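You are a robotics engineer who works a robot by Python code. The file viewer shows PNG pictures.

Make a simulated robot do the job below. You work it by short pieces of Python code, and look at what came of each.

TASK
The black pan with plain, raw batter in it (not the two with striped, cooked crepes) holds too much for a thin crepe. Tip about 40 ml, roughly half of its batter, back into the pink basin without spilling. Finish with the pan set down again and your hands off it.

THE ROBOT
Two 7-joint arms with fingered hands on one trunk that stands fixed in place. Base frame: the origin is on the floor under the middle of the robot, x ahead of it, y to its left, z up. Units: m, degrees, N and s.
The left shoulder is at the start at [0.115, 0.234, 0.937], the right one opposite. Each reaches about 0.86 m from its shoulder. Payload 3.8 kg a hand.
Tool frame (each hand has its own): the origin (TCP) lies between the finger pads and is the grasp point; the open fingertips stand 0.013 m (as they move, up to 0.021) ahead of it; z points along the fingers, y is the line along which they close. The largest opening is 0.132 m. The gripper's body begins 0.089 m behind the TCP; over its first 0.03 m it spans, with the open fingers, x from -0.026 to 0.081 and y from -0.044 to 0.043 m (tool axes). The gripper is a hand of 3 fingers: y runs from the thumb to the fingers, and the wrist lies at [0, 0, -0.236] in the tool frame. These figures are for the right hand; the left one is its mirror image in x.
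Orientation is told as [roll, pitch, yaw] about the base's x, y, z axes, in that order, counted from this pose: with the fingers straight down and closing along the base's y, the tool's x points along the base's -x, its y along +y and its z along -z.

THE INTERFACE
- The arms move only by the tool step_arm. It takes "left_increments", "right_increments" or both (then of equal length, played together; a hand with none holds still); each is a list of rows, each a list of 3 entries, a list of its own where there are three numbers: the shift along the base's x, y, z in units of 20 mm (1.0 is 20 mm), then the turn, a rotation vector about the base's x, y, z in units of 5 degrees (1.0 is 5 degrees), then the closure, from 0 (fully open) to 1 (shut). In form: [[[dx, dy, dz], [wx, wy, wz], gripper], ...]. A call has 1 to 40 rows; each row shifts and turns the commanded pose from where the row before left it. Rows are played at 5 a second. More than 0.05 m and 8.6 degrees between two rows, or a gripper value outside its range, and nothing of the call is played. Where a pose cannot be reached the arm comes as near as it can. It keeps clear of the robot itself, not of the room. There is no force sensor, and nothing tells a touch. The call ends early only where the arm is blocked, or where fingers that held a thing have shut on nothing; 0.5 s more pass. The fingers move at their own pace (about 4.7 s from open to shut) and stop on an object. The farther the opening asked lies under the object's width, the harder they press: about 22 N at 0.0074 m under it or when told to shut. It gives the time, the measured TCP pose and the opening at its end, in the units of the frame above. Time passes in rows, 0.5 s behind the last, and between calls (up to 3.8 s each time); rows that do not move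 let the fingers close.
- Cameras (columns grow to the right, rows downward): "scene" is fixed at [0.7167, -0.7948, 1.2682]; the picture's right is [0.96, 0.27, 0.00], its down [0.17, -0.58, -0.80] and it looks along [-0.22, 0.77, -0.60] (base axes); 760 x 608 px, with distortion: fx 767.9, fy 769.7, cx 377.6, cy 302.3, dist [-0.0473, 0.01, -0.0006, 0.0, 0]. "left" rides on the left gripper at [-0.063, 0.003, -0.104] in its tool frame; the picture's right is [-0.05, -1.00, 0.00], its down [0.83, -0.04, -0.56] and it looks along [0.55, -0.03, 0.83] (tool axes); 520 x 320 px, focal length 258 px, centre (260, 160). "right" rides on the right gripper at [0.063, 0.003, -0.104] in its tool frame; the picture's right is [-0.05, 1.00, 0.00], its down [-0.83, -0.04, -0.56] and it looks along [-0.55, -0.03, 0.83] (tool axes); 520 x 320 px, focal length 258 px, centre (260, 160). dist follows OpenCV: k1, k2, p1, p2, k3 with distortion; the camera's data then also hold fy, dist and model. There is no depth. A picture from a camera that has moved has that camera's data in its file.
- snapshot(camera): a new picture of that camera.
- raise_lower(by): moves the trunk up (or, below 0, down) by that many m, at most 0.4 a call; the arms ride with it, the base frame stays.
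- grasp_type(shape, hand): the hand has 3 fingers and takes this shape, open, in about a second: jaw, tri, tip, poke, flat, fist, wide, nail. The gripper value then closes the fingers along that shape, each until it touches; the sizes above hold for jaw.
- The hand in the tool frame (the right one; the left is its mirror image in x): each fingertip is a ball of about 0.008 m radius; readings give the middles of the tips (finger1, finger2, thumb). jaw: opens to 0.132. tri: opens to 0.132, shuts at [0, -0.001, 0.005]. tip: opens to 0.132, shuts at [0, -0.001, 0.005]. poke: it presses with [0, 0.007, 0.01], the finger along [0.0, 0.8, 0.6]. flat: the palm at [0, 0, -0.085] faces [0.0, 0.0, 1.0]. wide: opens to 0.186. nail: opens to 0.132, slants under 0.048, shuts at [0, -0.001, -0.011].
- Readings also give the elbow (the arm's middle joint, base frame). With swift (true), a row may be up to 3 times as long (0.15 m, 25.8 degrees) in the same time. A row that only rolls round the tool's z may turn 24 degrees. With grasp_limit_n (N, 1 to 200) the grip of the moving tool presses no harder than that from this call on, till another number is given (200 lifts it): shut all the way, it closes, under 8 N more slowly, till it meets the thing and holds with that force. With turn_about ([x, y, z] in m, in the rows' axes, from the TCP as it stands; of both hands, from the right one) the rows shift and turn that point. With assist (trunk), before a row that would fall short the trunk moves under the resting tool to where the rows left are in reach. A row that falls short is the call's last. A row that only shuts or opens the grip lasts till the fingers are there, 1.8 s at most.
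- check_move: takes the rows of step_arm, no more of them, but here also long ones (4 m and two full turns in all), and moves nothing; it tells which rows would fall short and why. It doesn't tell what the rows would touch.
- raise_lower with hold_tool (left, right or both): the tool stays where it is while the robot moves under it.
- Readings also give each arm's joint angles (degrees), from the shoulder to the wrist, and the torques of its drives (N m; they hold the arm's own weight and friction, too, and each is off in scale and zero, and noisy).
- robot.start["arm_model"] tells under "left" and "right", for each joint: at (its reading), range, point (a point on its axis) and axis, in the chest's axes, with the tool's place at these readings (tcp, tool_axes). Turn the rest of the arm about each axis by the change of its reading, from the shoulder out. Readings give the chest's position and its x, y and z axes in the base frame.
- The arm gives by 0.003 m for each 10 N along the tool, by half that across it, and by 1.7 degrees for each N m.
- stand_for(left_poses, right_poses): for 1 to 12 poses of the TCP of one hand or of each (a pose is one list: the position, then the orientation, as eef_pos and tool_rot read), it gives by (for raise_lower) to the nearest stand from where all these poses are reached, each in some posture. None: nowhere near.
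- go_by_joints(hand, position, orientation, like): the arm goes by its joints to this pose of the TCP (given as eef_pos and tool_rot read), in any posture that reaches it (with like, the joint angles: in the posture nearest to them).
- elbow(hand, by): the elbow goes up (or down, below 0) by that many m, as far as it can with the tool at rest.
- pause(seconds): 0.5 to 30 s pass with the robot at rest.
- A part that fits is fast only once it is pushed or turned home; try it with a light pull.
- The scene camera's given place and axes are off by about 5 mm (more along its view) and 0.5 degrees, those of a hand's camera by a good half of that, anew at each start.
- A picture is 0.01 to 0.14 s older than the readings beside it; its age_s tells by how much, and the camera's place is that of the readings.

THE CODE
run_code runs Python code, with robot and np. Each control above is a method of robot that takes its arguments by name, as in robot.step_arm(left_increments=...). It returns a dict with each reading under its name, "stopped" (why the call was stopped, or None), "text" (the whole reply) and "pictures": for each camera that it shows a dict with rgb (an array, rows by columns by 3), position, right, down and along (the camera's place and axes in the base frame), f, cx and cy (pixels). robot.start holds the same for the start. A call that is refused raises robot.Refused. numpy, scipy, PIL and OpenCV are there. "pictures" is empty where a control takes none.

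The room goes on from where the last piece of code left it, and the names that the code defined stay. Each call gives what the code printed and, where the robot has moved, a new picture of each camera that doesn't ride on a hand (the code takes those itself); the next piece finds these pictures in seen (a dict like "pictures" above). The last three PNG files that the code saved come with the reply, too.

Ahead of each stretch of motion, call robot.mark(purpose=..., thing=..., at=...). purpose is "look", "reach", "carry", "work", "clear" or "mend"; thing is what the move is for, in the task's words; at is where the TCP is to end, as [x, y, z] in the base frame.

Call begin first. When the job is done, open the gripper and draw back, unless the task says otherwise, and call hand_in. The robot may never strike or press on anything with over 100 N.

Request:
begin()

```text
The code runs in /workdir/runs/start0.
t: 0.0
left_eef_pos: [0.4988, 0.141, 0.8639]
left_tool_rot: [0.0, 0.0, 0.0]
left_finger_gap: 0.132
left_shape: jaw
left_fingertips: [[-0.012, 0.0739, 0.005], [0.0124, 0.0741, 0.0052], [-0.0001, -0.0749, 0.0042]]
left_joint angles: [119.0, 60.6, -47.1, 104.4, -79.3, 115.2, -16.0]
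left_joint torques: [12.15, 3.54, 4.69, -0.59, 0.06, 0.35, 0.13]
left_elbow: [0.3957, 0.3891, 0.9681]
right_eef_pos: [0.4057, -0.229, 0.8643]
right_tool_rot: [0.1, -0.1, 0.0]
right_finger_gap: 0.132
right_shape: jaw
right_fingertips: [[0.0121, 0.0741, 0.0051], [-0.0121, 0.0739, 0.005], [-0.0008, -0.0754, 0.0042]]
right_joint angles: [105.9, 79.7, -30.7, 125.8, 113.4, -115.2, -12.4]
right_joint torques: [9.55, 5.25, 4.74, -1.21, -0.12, 0.29, 0.07]
right_elbow: [0.3242, -0.4787, 0.9664]
trunk travel left (down, up): [-0.23, 0.251]
chest position: [0.0684, 0.0004, 0.9368]
chest axes: [[0.8046, 0.0002, -0.5939], [-0.0002, 1.0, 0.0], [0.5939, 0.0001, 0.8046]]
at 0 s; pictures: scene
```

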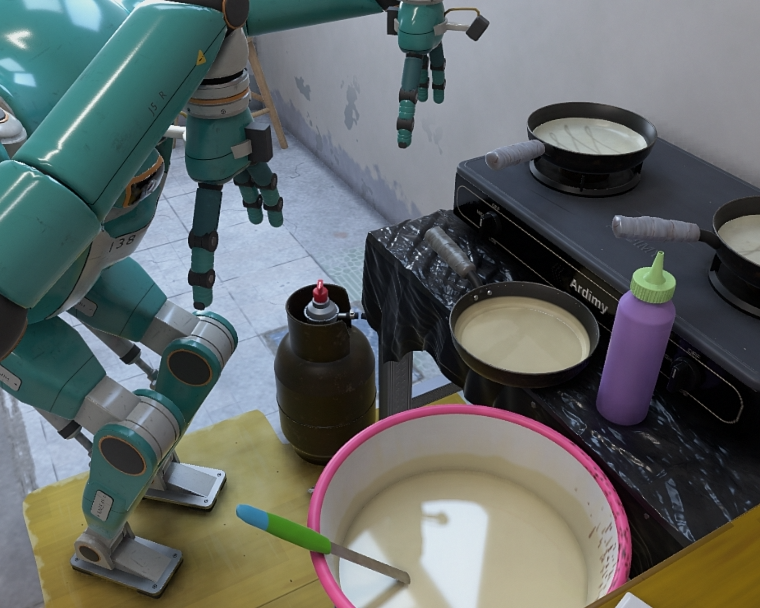

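```python
from PIL import Image
import cv2, json
print(robot.start.keys())
S={}
for c in ['scene','left','right']:
    r=robot.snapshot(camera=c)
    p=r['pictures'][c]; S[c]=p
    print(c,{k:v for k,v in p.items() if k!='rgb'})
    im=Image.fromarray(p['rgb']); im.resize((im.width*2,im.height*2),Image.LANCZOS).save(f'{c}0.png')
print(json.dumps(robot.start['arm_model']))
```

```text
dict_keys(['stopped', 'text', 't', 'left_eef_pos', 'left_tool_rot', 'left_finger_gap', 'left_shape', 'left_fingertips', 'left_joint angles', 'left_joint torques', 'left_elbow', 'right_eef_pos', 'right_tool_rot', 'right_finger_gap', 'right_shape', 'right_fingertips', 'right_joint angles', 'right_joint torques', 'right_elbow', 'trunk travel left (down, up)', 'chest position', 'chest axes', 'pictures', 'arm_model'])
scene {'position': array([ 0.7167, -0.7948,  1.2682]), 'right': array([0.9615, 0.2746, 0.    ]), 'down': array([ 0.1655, -0.5793, -0.7981]), 'along': array([-0.2192,  0.7674, -0.6025]), 'f': 767.9, 'cx': 377.6, 'cy': 302.3, 'fy': 769.7, 'dist': array([-0.0473,  0.01  , -0.0006,  0.    ,  0.    ]), 'model': 'radial', 'age_s': 0.05}
left {'position': array([0.5628, 0.146 , 0.9676]), 'right': array([ 0.0522, -0.9986,  0.0011]), 'down': array([-0.8309, -0.0428,  0.5548]), 'along': array([-0.554 , -0.0298, -0.8319]), 'f': 257.6, 'cx': 260.0, 'cy': 160.0, 'age_s': 0.046}
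right {'position': array([ 0.344 , -0.2261,  0.9685]), 'right': array([5.240e-02, 9.986e-01, 3.000e-04]), 'down': array([ 0.8295, -0.0438,  0.5568]), 'along': array([ 0.5561, -0.0289, -0.8307]), 'f': 257.6, 'cx': 260.0, 'cy': 160.0, 'age_s': 0.024}
{"left": {"at": [119.0, 60.6, -47.08, 104.36, -79.34, 115.16, -16.05], "range": [[-66.0, 170.0], [-23.0, 147.0], [-147.0, 147.0], [2.0, 144.0], [-164.0, 164.0], [-115.0, 115.0], [-172.0, 172.0]], "point": [[0.02, 0.1739, 0.0], [0.0378, 0.234, 0.0289], [0.0993, 0.2874, 0.0811], [0.246, 0.3897, 0.2219], [0.2601, 0.3172, 0.2889], [0.2498, 0.1411, 0.3882], [0.2825, 0.1411, 0.344]], "axis": [[0.0, -0.9553, -0.2955], [-0.4847, -0.2585, 0.8356], [-0.6354, -0.5524, -0.5395], [0.7643, -0.3503, -0.5414], [0.0509, 0.8697, -0.4909], [0.7731, 0.2769, 0.5706], [-0.5938, 0.0, 0.8046]], "slides": [false, false, false, false, false, false, false], "tcp": [0.3902, 0.1411, 0.1981], "tool_axes": [[-0.8046, -0.0005, -0.5938], [-0.0003, 1.0, -0.0003], [0.5938, 0.0, -0.8046]]}, "right": {"at": [105.89, 79.67, -30.73, 125.76, 113.36, -115.17, -12.41], "range": [[-66.0, 170.0], [-23.0, 147.0], [-147.0, 147.0], [2.0, 144.0], [-164.0, 164.0], [-115.0, 115.0], [-172.0, 172.0]], "point": [[0.02, -0.1739, 0.0], [0.0396, -0.2352, 0.0248], [0.0826, -0.3136, 0.0619], [0.1888, -0.4814, 0.1731], [0.1937, -0.4078, 0.2403], [0.1741, -0.2289, 0.3327], [0.2068, -0.2289, 0.2885]], "axis": [[0.0, -0.9553, 0.2955], [0.2737, -0.2842, -0.9189], [0.4443, -0.8099, 0.3829], [-0.8731, -0.2958, 0.3875], [-0.0969, 0.8843, 0.4567], [0.7848, -0.2143, 0.5815], [0.5952, -0.0007, -0.8035]], "slides": [false, false, false, false, false, false, false], "tcp": [0.3148, -0.229, 0.1428], "tool_axes": [[-0.8035, -0.0005, -0.5952], [0.0, 1.0, -0.0008], [0.5952, -0.0007, -0.8035]]}}
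at 0 s; pictures: scene0.png, left0.png, right0.png
```

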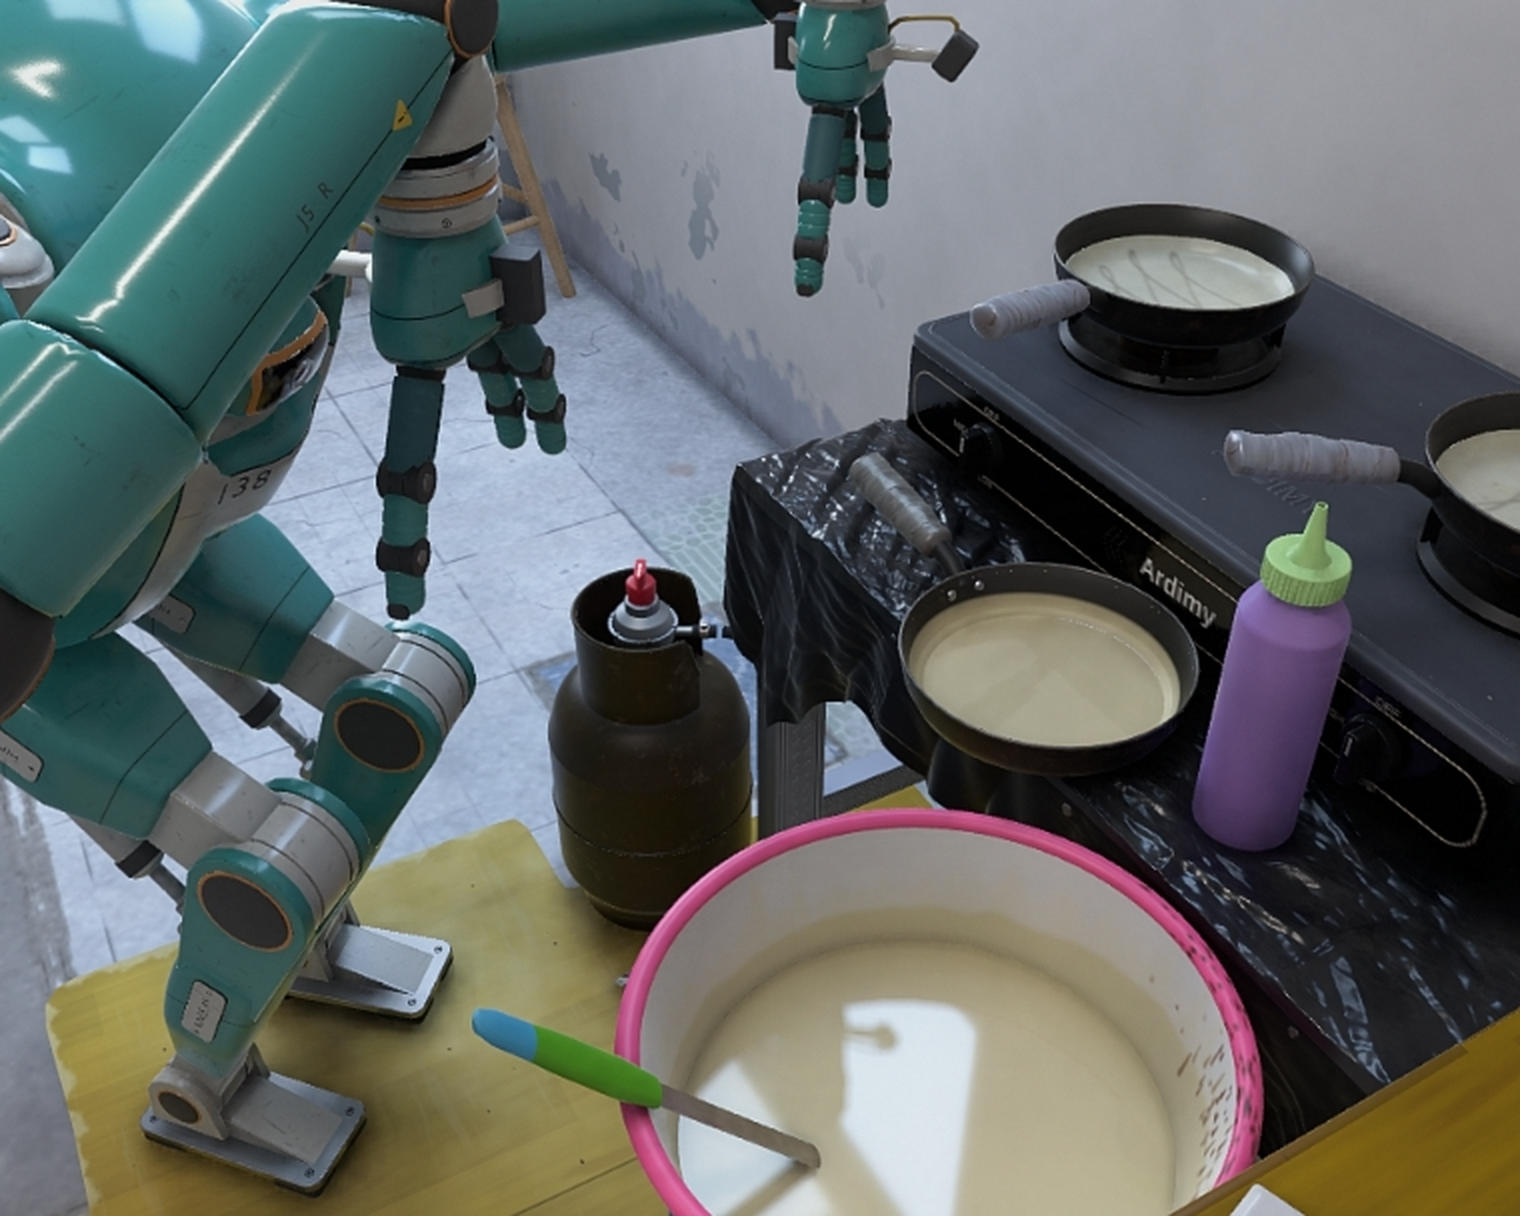

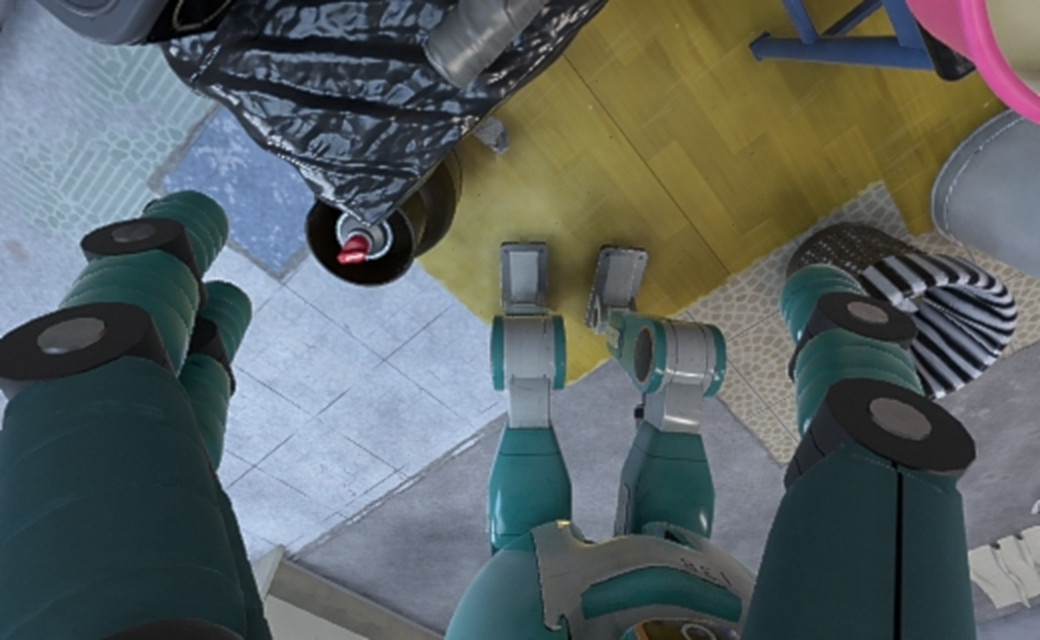

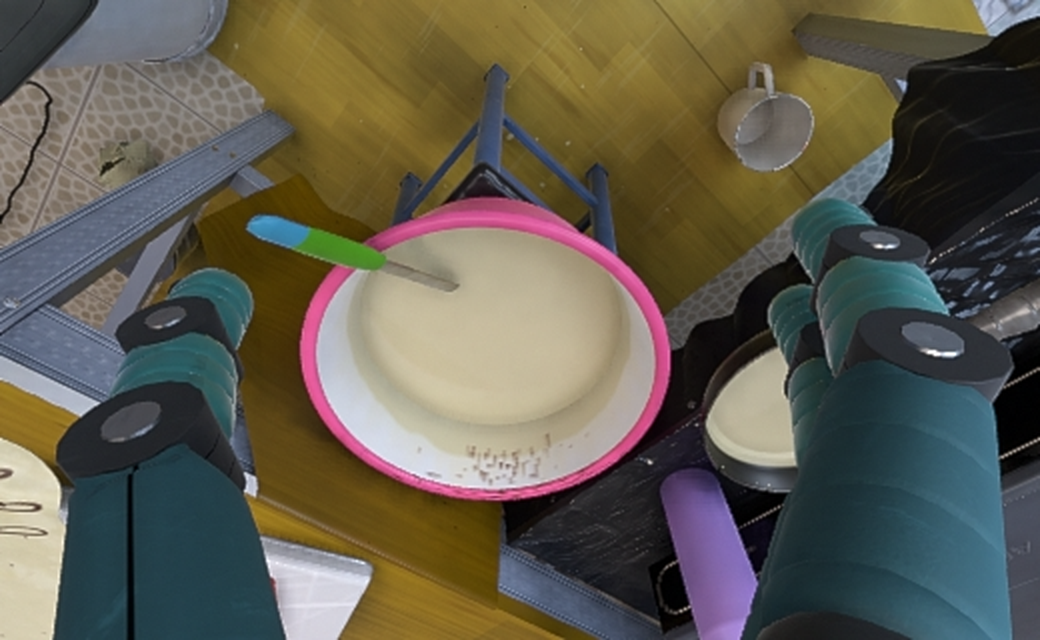

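```python
from scipy.spatial.transform import Rotation as Rot
from scipy.optimize import least_squares
def K(p): return np.array([[p['f'],0,p['cx']],[0,p.get('fy',p['f']),p['cy']],[0,0,1.]])
def Rm(p):
    R=np.array([p['right'],p['down'],p['along']],float)
    u,s,v=np.linalg.svd(R); return u@v
def proj(p,X):
    X=np.atleast_2d(np.array(X,float)); c=(X-p['position'])@Rm(p).T
    d=p.get('dist',None)
    uv,_=cv2.projectPoints(c,np.zeros(3),np.zeros(3),K(p),np.array(d,float) if d is not None else None)
    return uv[:,0]
def ray(p,uv):
    uv=np.array(uv,float).reshape(-1,1,2); d=p.get('dist',None)
    n=cv2.undistortPoints(uv,K(p),np.array(d,float) if d is not None else None)[:,0]
    r=np.c_[n,np.ones(len(n))]@Rm(p); return r/np.linalg.norm(r,axis=1)[:,None]
def onz(p,uv,z):
    r=ray(p,uv); t=(z-p['position'][2])/r[:,2]; return p['position']+r*t[:,None]
def tri(obs):
    A=np.zeros((3,3));b=np.zeros(3)
    for p,uv in obs:
        r=ray(p,uv)[0]; M=np.eye(3)-np.outer(r,r); A+=M; b+=M@p['position']
    X=np.linalg.solve(A,b)
    return X,[np.round(proj(p,X)[0]-uv,1) for p,uv in obs]
def crop(p,box,s,name,gamma=1.0,curves=(),pts=(),grid=20):
    im=p['rgb'] if isinstance(p,dict) else p
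    x0,y0,x1,y1=box
    a=(255*(im[y0:y1,x0:x1]/255.)**gamma).astype(np.uint8)
    a=cv2.resize(a,None,fx=s,fy=s,interpolation=cv2.INTER_CUBIC).copy()
    T=lambda uv:(np.array(uv,float)-[x0,y0]+0.5)*s-0.5
    if grid:
        for x in range((x0//grid+1)*grid,x1,grid):
            X=int(T([x,0])[0]); cv2.line(a,(X,0),(X,8),(255,255,0),1); cv2.putText(a,str(x),(X-12,20),0,0.4,(255,255,0),1)
            for y in range((y0//grid+1)*grid,y1,grid):
                Y=int(T([0,y])[1]); cv2.circle(a,(X,Y),1,(255,255,0),-1)
        for y in range((y0//grid+1)*grid,y1,grid):
            Y=int(T([0,y])[1]); cv2.line(a,(0,Y),(8,Y),(255,255,0),1); cv2.putText(a,str(y),(10,Y+4),0,0.4,(255,255,0),1)
    cols=[(255,0,0),(0,255,0),(0,200,255),(255,0,255),(255,160,0)]
    for i,c in enumerate(curves):
        for q in T(c): 
            if np.all(np.abs(q)<1e4): cv2.circle(a,(int(round(q[0])),int(round(q[1]))),1,cols[i%5],-1)
    for q in pts:
        q=T(q); cv2.drawMarker(a,(int(q[0]),int(q[1])),(255,0,0),cv2.MARKER_CROSS,12,1)
    Image.fromarray(a).save(name)
crop(S['scene'],(400,200,640,420),6,'a.png',0.6)
crop(S['right'],(320,110,520,290),6,'b.png',0.6)
crop(S['left'],(60,0,320,150),5,'c.png',0.7)
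```

```text
at 0 s; pictures: a.png, b.png, c.png
```

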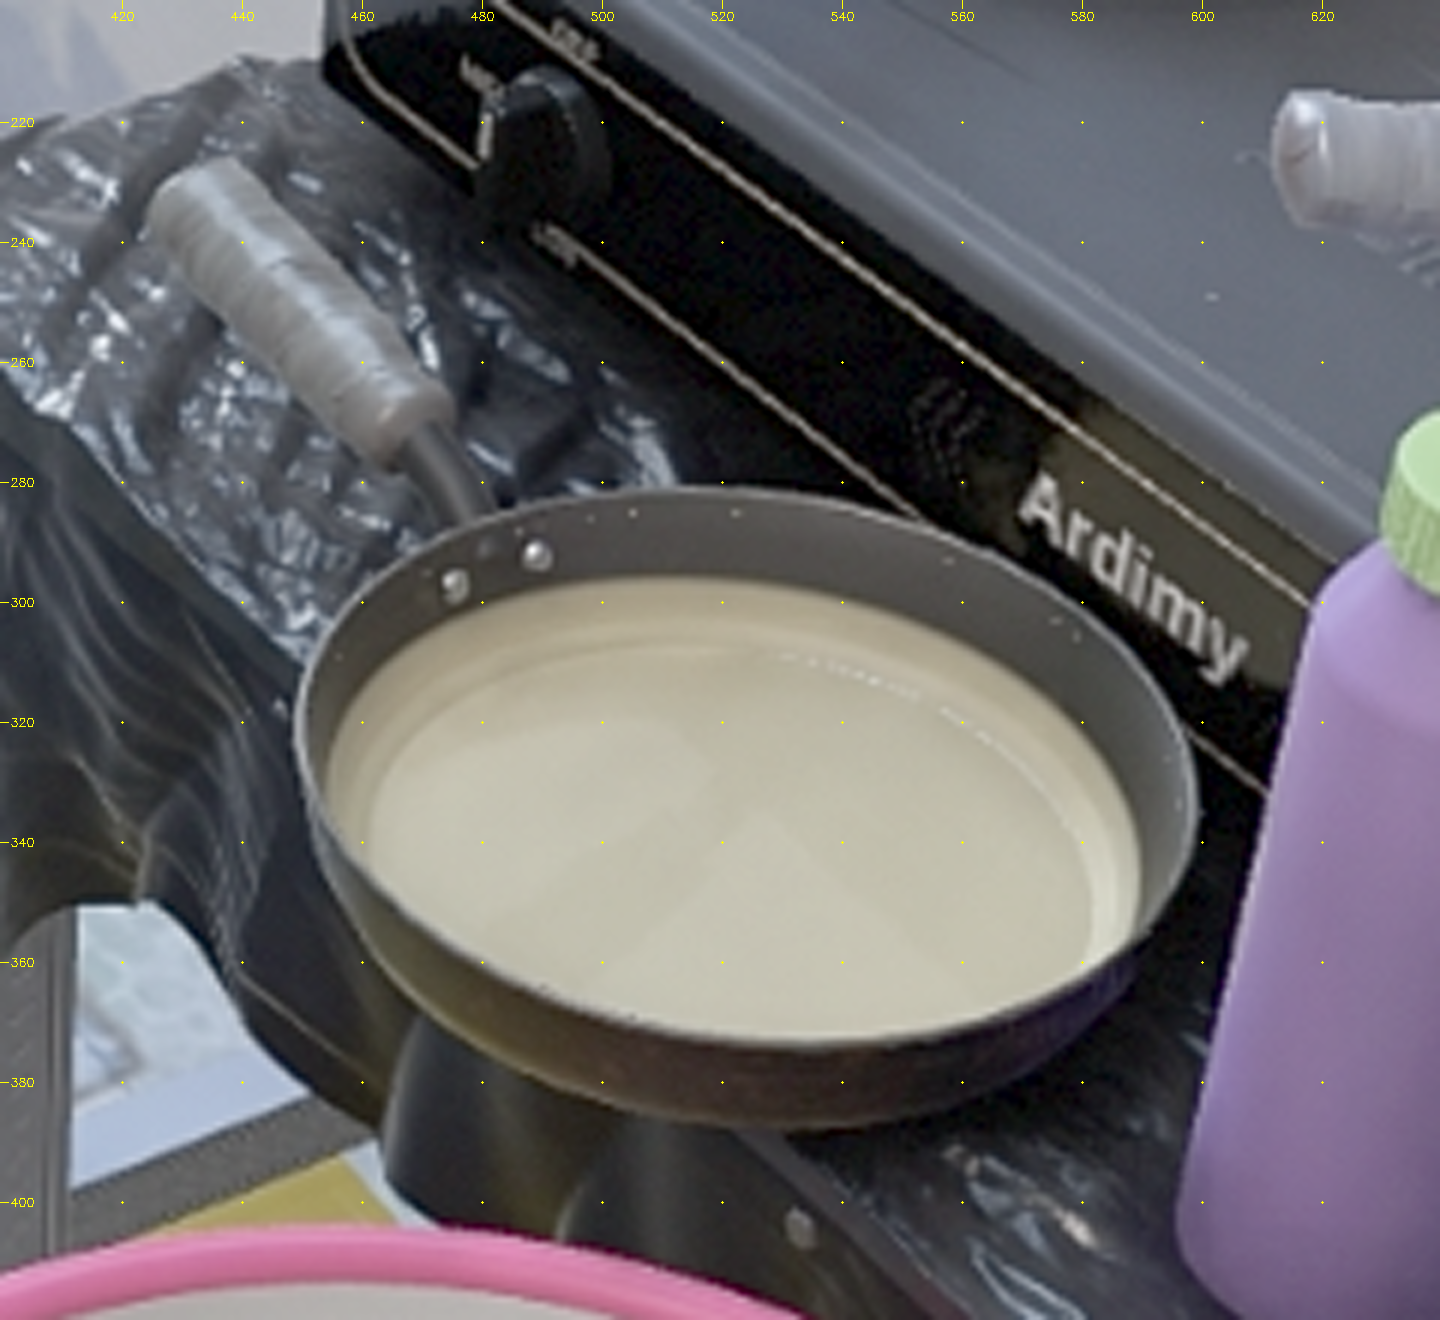

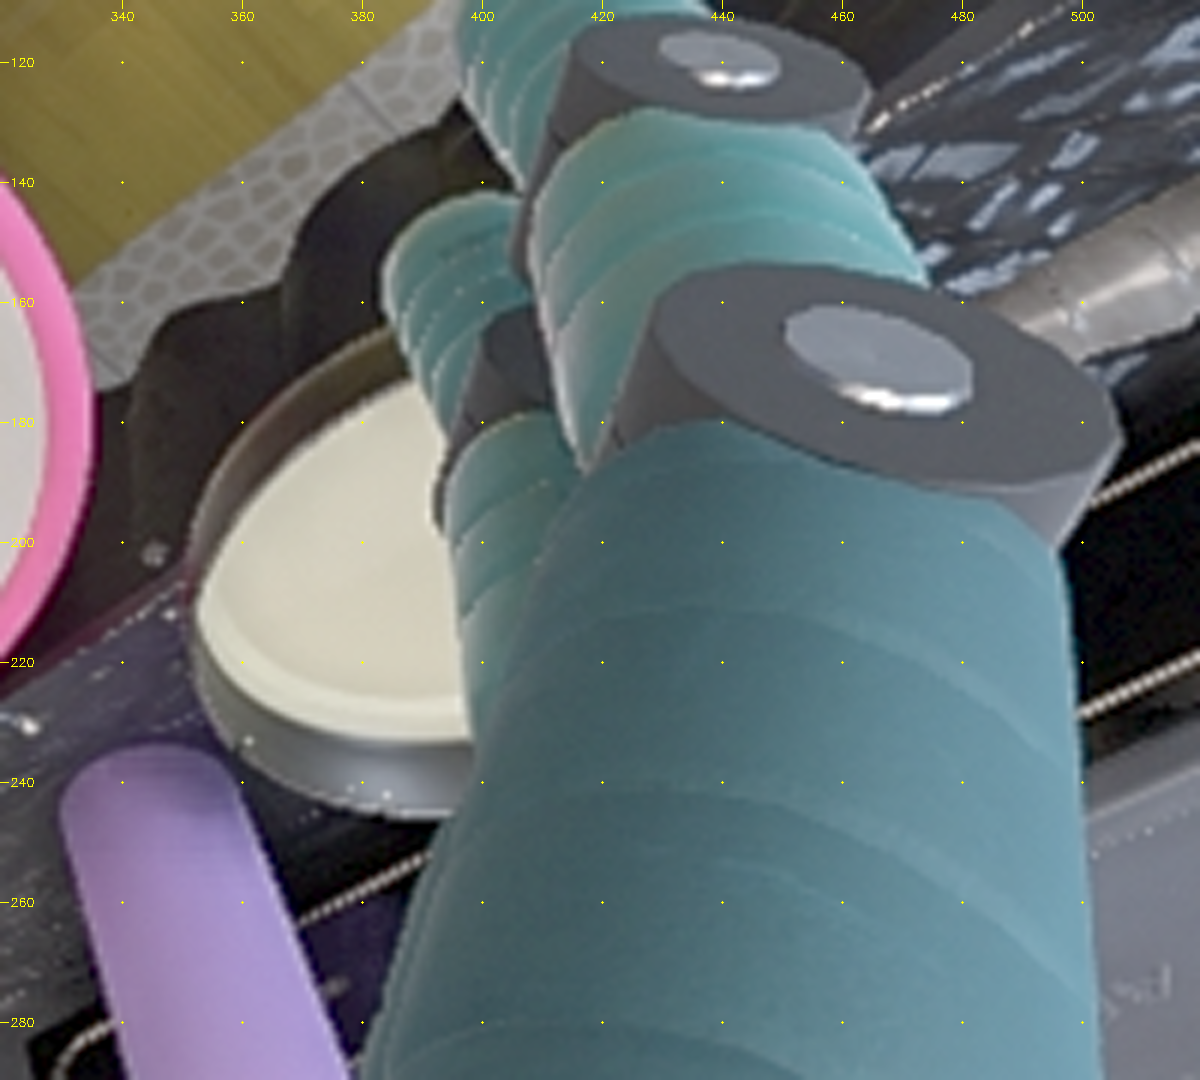

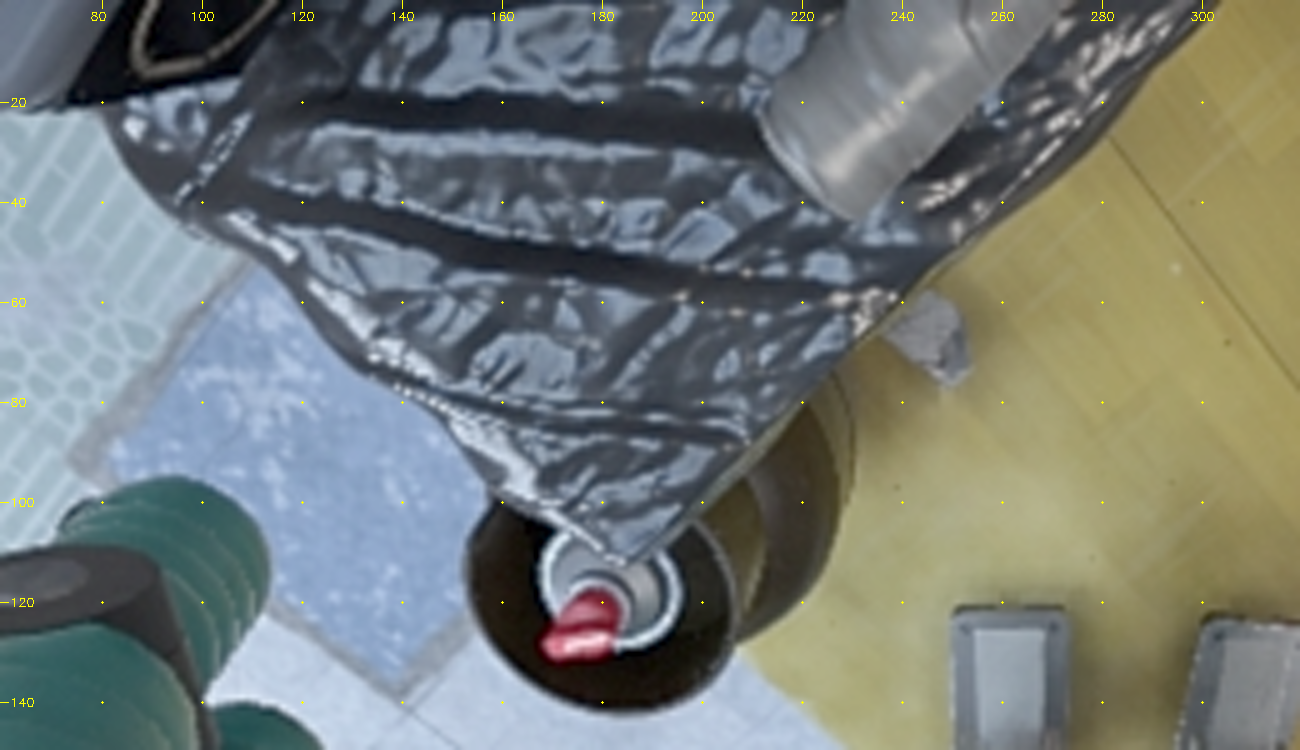

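```python
sc,L,Rr=S['scene'],S['left'],S['right']
def un(pts,box,s): return (np.array(pts,float)+0.5)/s-0.5+np.array(box[:2])
print('handle end',tri([(sc,un([190,195],(400,200),6)),(L,un([808,170],(60,0),5))]))
print('table corner',tri([(sc,np.array([368,232.])),(L,un([625,565],(60,0),5))]))
print('red',tri([(sc,np.array([320,282.])),(L,un([578,645],(60,0),5))]))
print('ladle tip',tri([(sc,np.array([237,509.5])),(Rr,np.array([123.5,111.5]))]))
print('ladle green end',tri([(sc,np.array([330,546])),(Rr,np.array([192,130.5]))]))
print('ladle entry',tri([(sc,np.array([408,579])),(Rr,np.array([228,143.5]))]))
print('bolt',tri([(sc,un([800,1226],(400,200),6)),(Rr,un([154,553],(320,110),6))]))
rim_s=un([(298,740),(310,670),(365,595),(440,540),(540,505),(690,487),(820,497),(940,528),(1060,585),(1150,675),(1196,790),(1175,890),(1100,968),(980,1022),(820,1044),(640,1024),(480,960),(380,893),(320,820)],(400,200),6)
rim_r=un([(385,325),(300,375),(230,445),(195,520),(187,600),(196,680),(235,752),(300,798),(380,818),(440,818)],(320,110),6)
def circ(c,r,n=200):
    t=np.linspace(0,2*np.pi,n); return np.c_[c[0]+r*np.cos(t),c[1]+r*np.sin(t),np.full(n,c[2])]
def cdist(p,pts,C):
    q=proj(p,C); a=q[:-1];b=q[1:];d=b-a
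    out=[]
    for x in pts:
        t=np.clip(((x-a)*d).sum(1)/(d*d).sum(1),0,1); e=x-(a+d*t[:,None]); n=np.linalg.norm(e,axis=1); i=n.argmin()
        out.append(n[i]*np.sign(d[i,0]*e[i,1]-d[i,1]*e[i,0]))
    return np.array(out)
def fitc(obs,x0):
    f=lambda x:np.concatenate([cdist(p,pts,circ(x[:3],x[3])) for p,pts in obs])
    r=least_squares(f,x0,x_scale=0.01); return r.x,np.round(r.fun,1)
pan,res=fitc([(sc,rim_s),(Rr,rim_r)],[0.68,-0.05,0.68,0.09]); print(pan,res)
bas_s=un([(616,1050),(640,950),(720,865),(820,820),(930,809),(1050,833),(1160,900),(1235,990),(1263,1090),(1250,1165),(665,1210),(628,1140)],(0,0),2)
bas_r=un([(300,350),(320,285),(400,223),(490,210),(570,222),(640,275),(671,360),(650,425),(580,482),(490,501),(400,480),(330,425)],(0,0),2)
bas,res=fitc([(sc,bas_s),(Rr,bas_r)],[0.65,-0.3,0.6,0.18]); print(bas,res)
crop(sc,(280,380,660,608),4,'a.png',1,[proj(sc,circ(bas[:3],bas[3]))])
crop(Rr,(110,80,520,320),3,'b.png',0.8,[proj(Rr,circ(bas[:3],bas[3])),proj(Rr,circ(pan[:3],pan[3]))])
crop(sc,(440,80,760,460),4,'c.png',0.6,[proj(sc,circ(pan[:3],pan[3]))])
```

```text
handle end (array([0.51978985, 0.18702352, 0.64881065]), [array([-1. , -0.2]), array([-0.2, -1.5])])
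table corner (array([0.39724319, 0.2553379 , 0.58861825]), [array([-1.6, -0.9]), array([-0., -2.])])
red (array([0.27524732, 0.33425123, 0.4086039 ]), [array([-1.7, -1.1]), array([ 0. , -1.6])])
ladle tip (array([ 0.4614785 , -0.39401235,  0.67984976]), [array([-3.4,  0.8]), array([2.2, 2. ])])
ladle green end (array([ 0.53564706, -0.34719445,  0.58852684]), [array([-1.7,  0.8]), array([0.8, 0.9])])
ladle entry (array([ 0.61212989, -0.30651978,  0.50181831]), [array([-0.6,  0.4]), array([0.3, 0.3])])
bolt (array([ 0.71435216, -0.07182298,  0.58166865]), [array([-0.2,  0.3]), array([0.2, 0.2])])
[0.68372868 0.01745723 0.63495423 0.09950877] [-2.1 -2.2 -2.2 -1.1 -0.7  0.   0.7  1.3  1.9  0.8 -0.2 -0.9 -1.7 -2.1
 -2.2 -2.2 -2.8 -2.2 -1.8  8.   7.8  6.4  3.4 -0.5 -1.5  0.3  1.8  2.1
  1.8]
[ 0.6665858  -0.27313845  0.58987679  0.17274008] [-2.9 -1.2 -1.3 -0.5  0.1  0.7 -0.6  0.2  0.  -2.1 -0.1 -1.1  2.3  1.8
  1.6  0.7  3.1  1.1 -0.1  0.1  1.   2.2  1.4  0.8]
at 0 s; pictures: a.png, b.png, c.png
```

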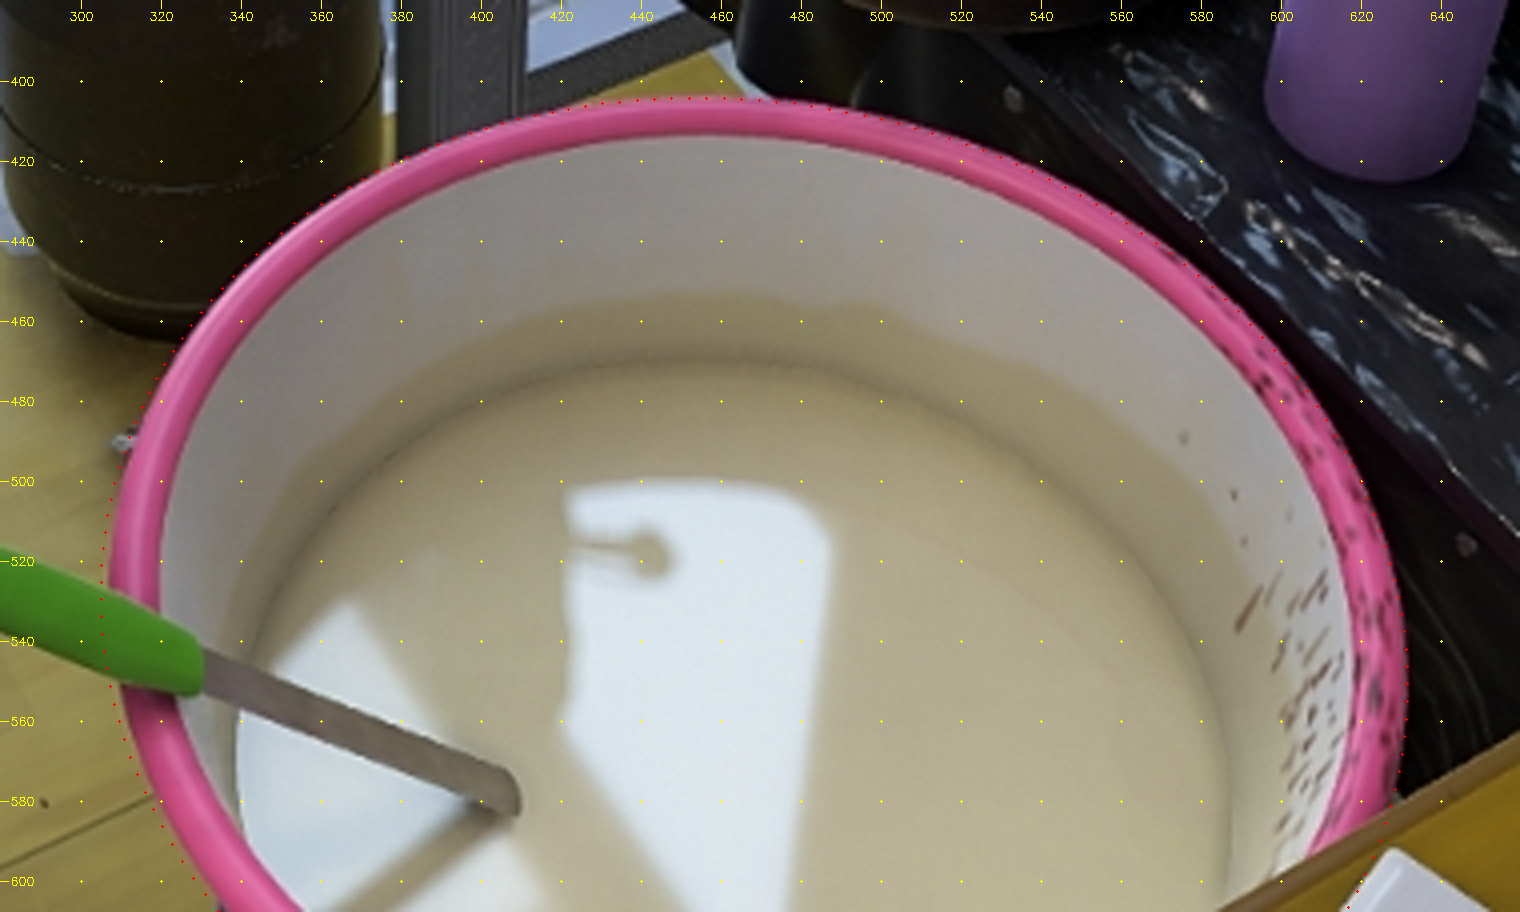

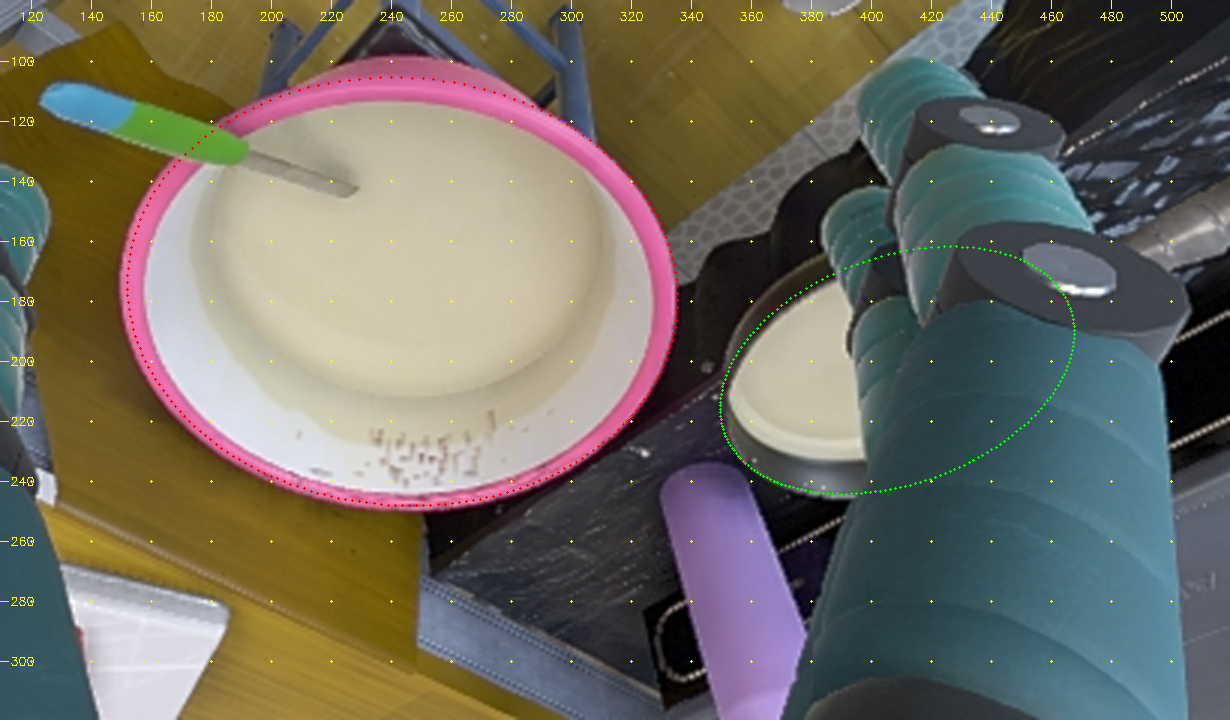

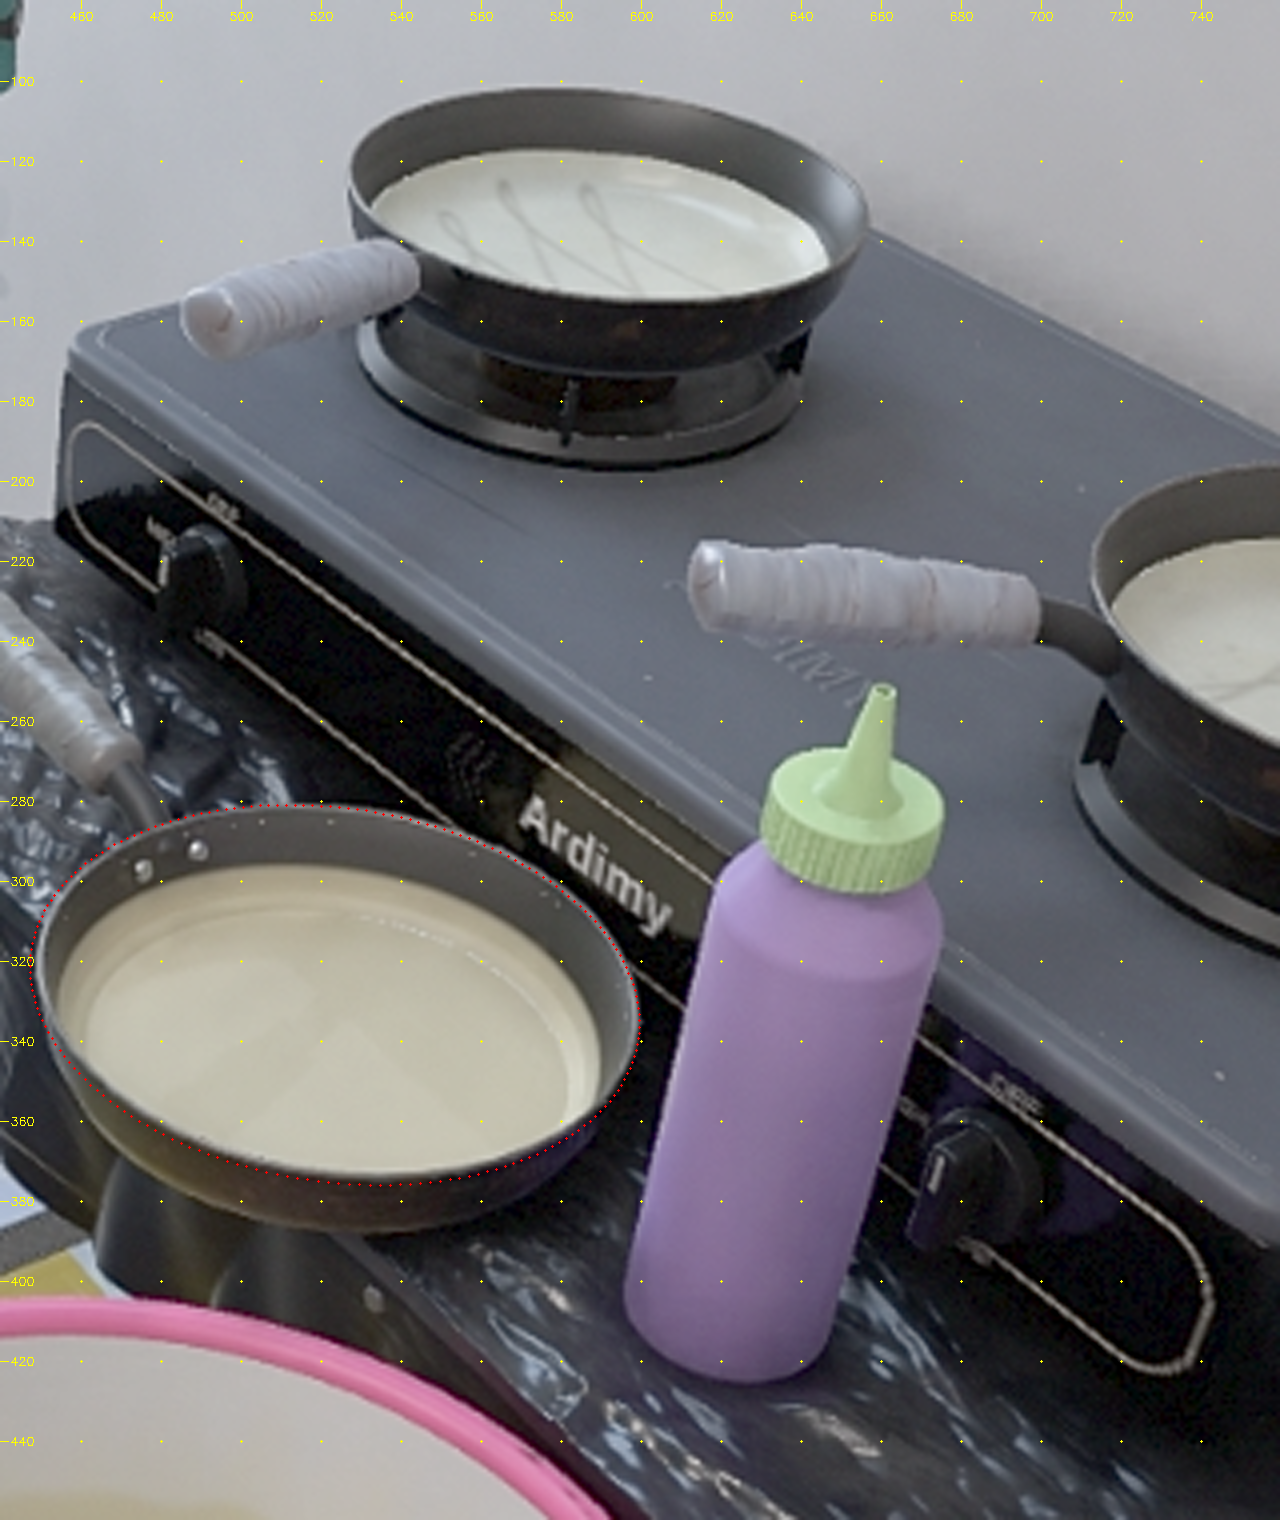

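```python
rim_r=un([(400,376),(330,412),(270,463),(220,530),(190,610),(198,680),(237,750),(300,796),(380,816),(440,816)],(320,110),6)
pan,res=fitc([(sc,rim_s),(Rr,rim_r)],[0.68,-0.05,0.68,0.09]); print(pan,res)
liq_s=un([(372,830),(400,755),(480,695),(600,655),(720,648),(830,668),(950,712),(1040,785),(1085,870),(1090,930)],(400,200),6)
liq_r=un([(213,590),(230,640),(290,680),(370,698),(450,697)],(320,110),6)
coat_s=un([(328,790),(360,700),(450,625),(560,588),(690,577),(820,592),(950,635),(1060,715),(1130,820),(1138,900)],(400,200),6)
coat_r=un([(197,620),(225,675),(290,718),(370,738),(450,738)],(320,110),6)
for n,a,b in [('liq',liq_s,liq_r),('coat',coat_s,coat_r)]:
    print(n,*fitc([(sc,a),(Rr,b)],pan))
    r=least_squares(lambda x:cdist(sc,a,circ([pan[0],pan[1],x[0]],x[1])),[0.61,0.08],x_scale=.01); print(r.x,np.round(r.fun,1))
for z in (0.59,0.6):
  print('z',z)
  print('bottle base',onz(sc,[(622,406)],z))
  print('stove foot',onz(sc,[(454,210)],z+0.01), onz(L,[(73,20)],z+0.01))
  print('table edge',onz(sc,[(368,232),(523,388),(660,533)],z))
print(tri([(sc,np.array([454,211.])),(L,np.array([73,20.]))]))
for z in (0.635,0.64,0.645,0.65): print('handle front',onz(sc,un([(408,425)],(400,200),6),z))
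print('rivets',onz(sc,un([(455,585),(537,553)],(400,200),6),0.625))
crop(sc,(410,210,510,310),12,'a.png',0.7,grid=10)
crop(Rr,(470,125,520,185),12,'b.png',0.7,grid=10)
crop(L,(195,0,290,60),12,'c.png',0.7,grid=10)
```

```text
[0.68493485 0.01729927 0.63687653 0.09799699] [ 0.  -0.6 -1.3 -0.8 -0.7 -0.3  0.3  0.7  1.3  0.3 -0.3 -0.4 -0.6 -0.6
 -0.5 -0.2 -0.6  0.1  0.6  1.2  1.8  1.4  0.5 -0.1 -1.2 -0.3  1.   1.1
  0.7]
liq [0.68569066 0.01507692 0.60464783 0.07974467] [ 0.1  0.4 -0.6 -0.4  0.  -0.2  0.6  0.3 -0.2 -0.2 -0.5  0.6 -0.  -0.3
  0. ]
[0.60273771 0.08006061] [-0.4 -0.1 -0.9 -0.5 -0.  -0.1  0.8  0.6  0.2  0.3]
coat [0.68415776 0.01790443 0.61554039 0.08969161] [-0.2 -0.1  0.1 -0.   0.   0.2  0.6 -0.2 -0.2  0.1  0.3  0.4 -0.2 -0.3
 -0.4]
[0.61646362 0.08935569] [ 0.5  0.4  0.3  0.1 -0.   0.1  0.3 -0.6 -0.7 -0.3]
z 0.59
bottle base [[ 0.82266243 -0.05353194  0.59      ]]
stove foot [[0.52774303 0.34496967 0.6       ]] [[0.51732314 0.37881037 0.6       ]]
table edge [[ 0.40124349  0.25135404  0.59      ]
 [ 0.69884166 -0.05454987  0.59      ]
 [ 0.86802596 -0.23747466  0.59      ]]
z 0.6
bottle base [[ 0.82110002 -0.06446187  0.6       ]]
stove foot [[0.53057088 0.32791235 0.61      ]] [[0.51856027 0.37247712 0.61      ]]
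table edge [[ 0.40589487  0.23592859  0.6       ]
 [ 0.69910498 -0.06546479  0.6       ]
 [ 0.86579467 -0.24569237  0.6       ]]
(array([0.51568417, 0.40158082, 0.56460284]), [array([-1.5, -0.1]), array([-1. , -2.3])])
handle front [[0.5907142  0.12108482 0.635     ]]
handle front [[0.59170903 0.11385262 0.64      ]]
handle front [[0.59270387 0.10662043 0.645     ]]
handle front [[0.5936987  0.09938824 0.65      ]]
rivets [[0.61141897 0.0738236  0.625     ]
 [0.62784177 0.09164711 0.625     ]]
at 0 s; pictures: a.png, b.png, c.png
```

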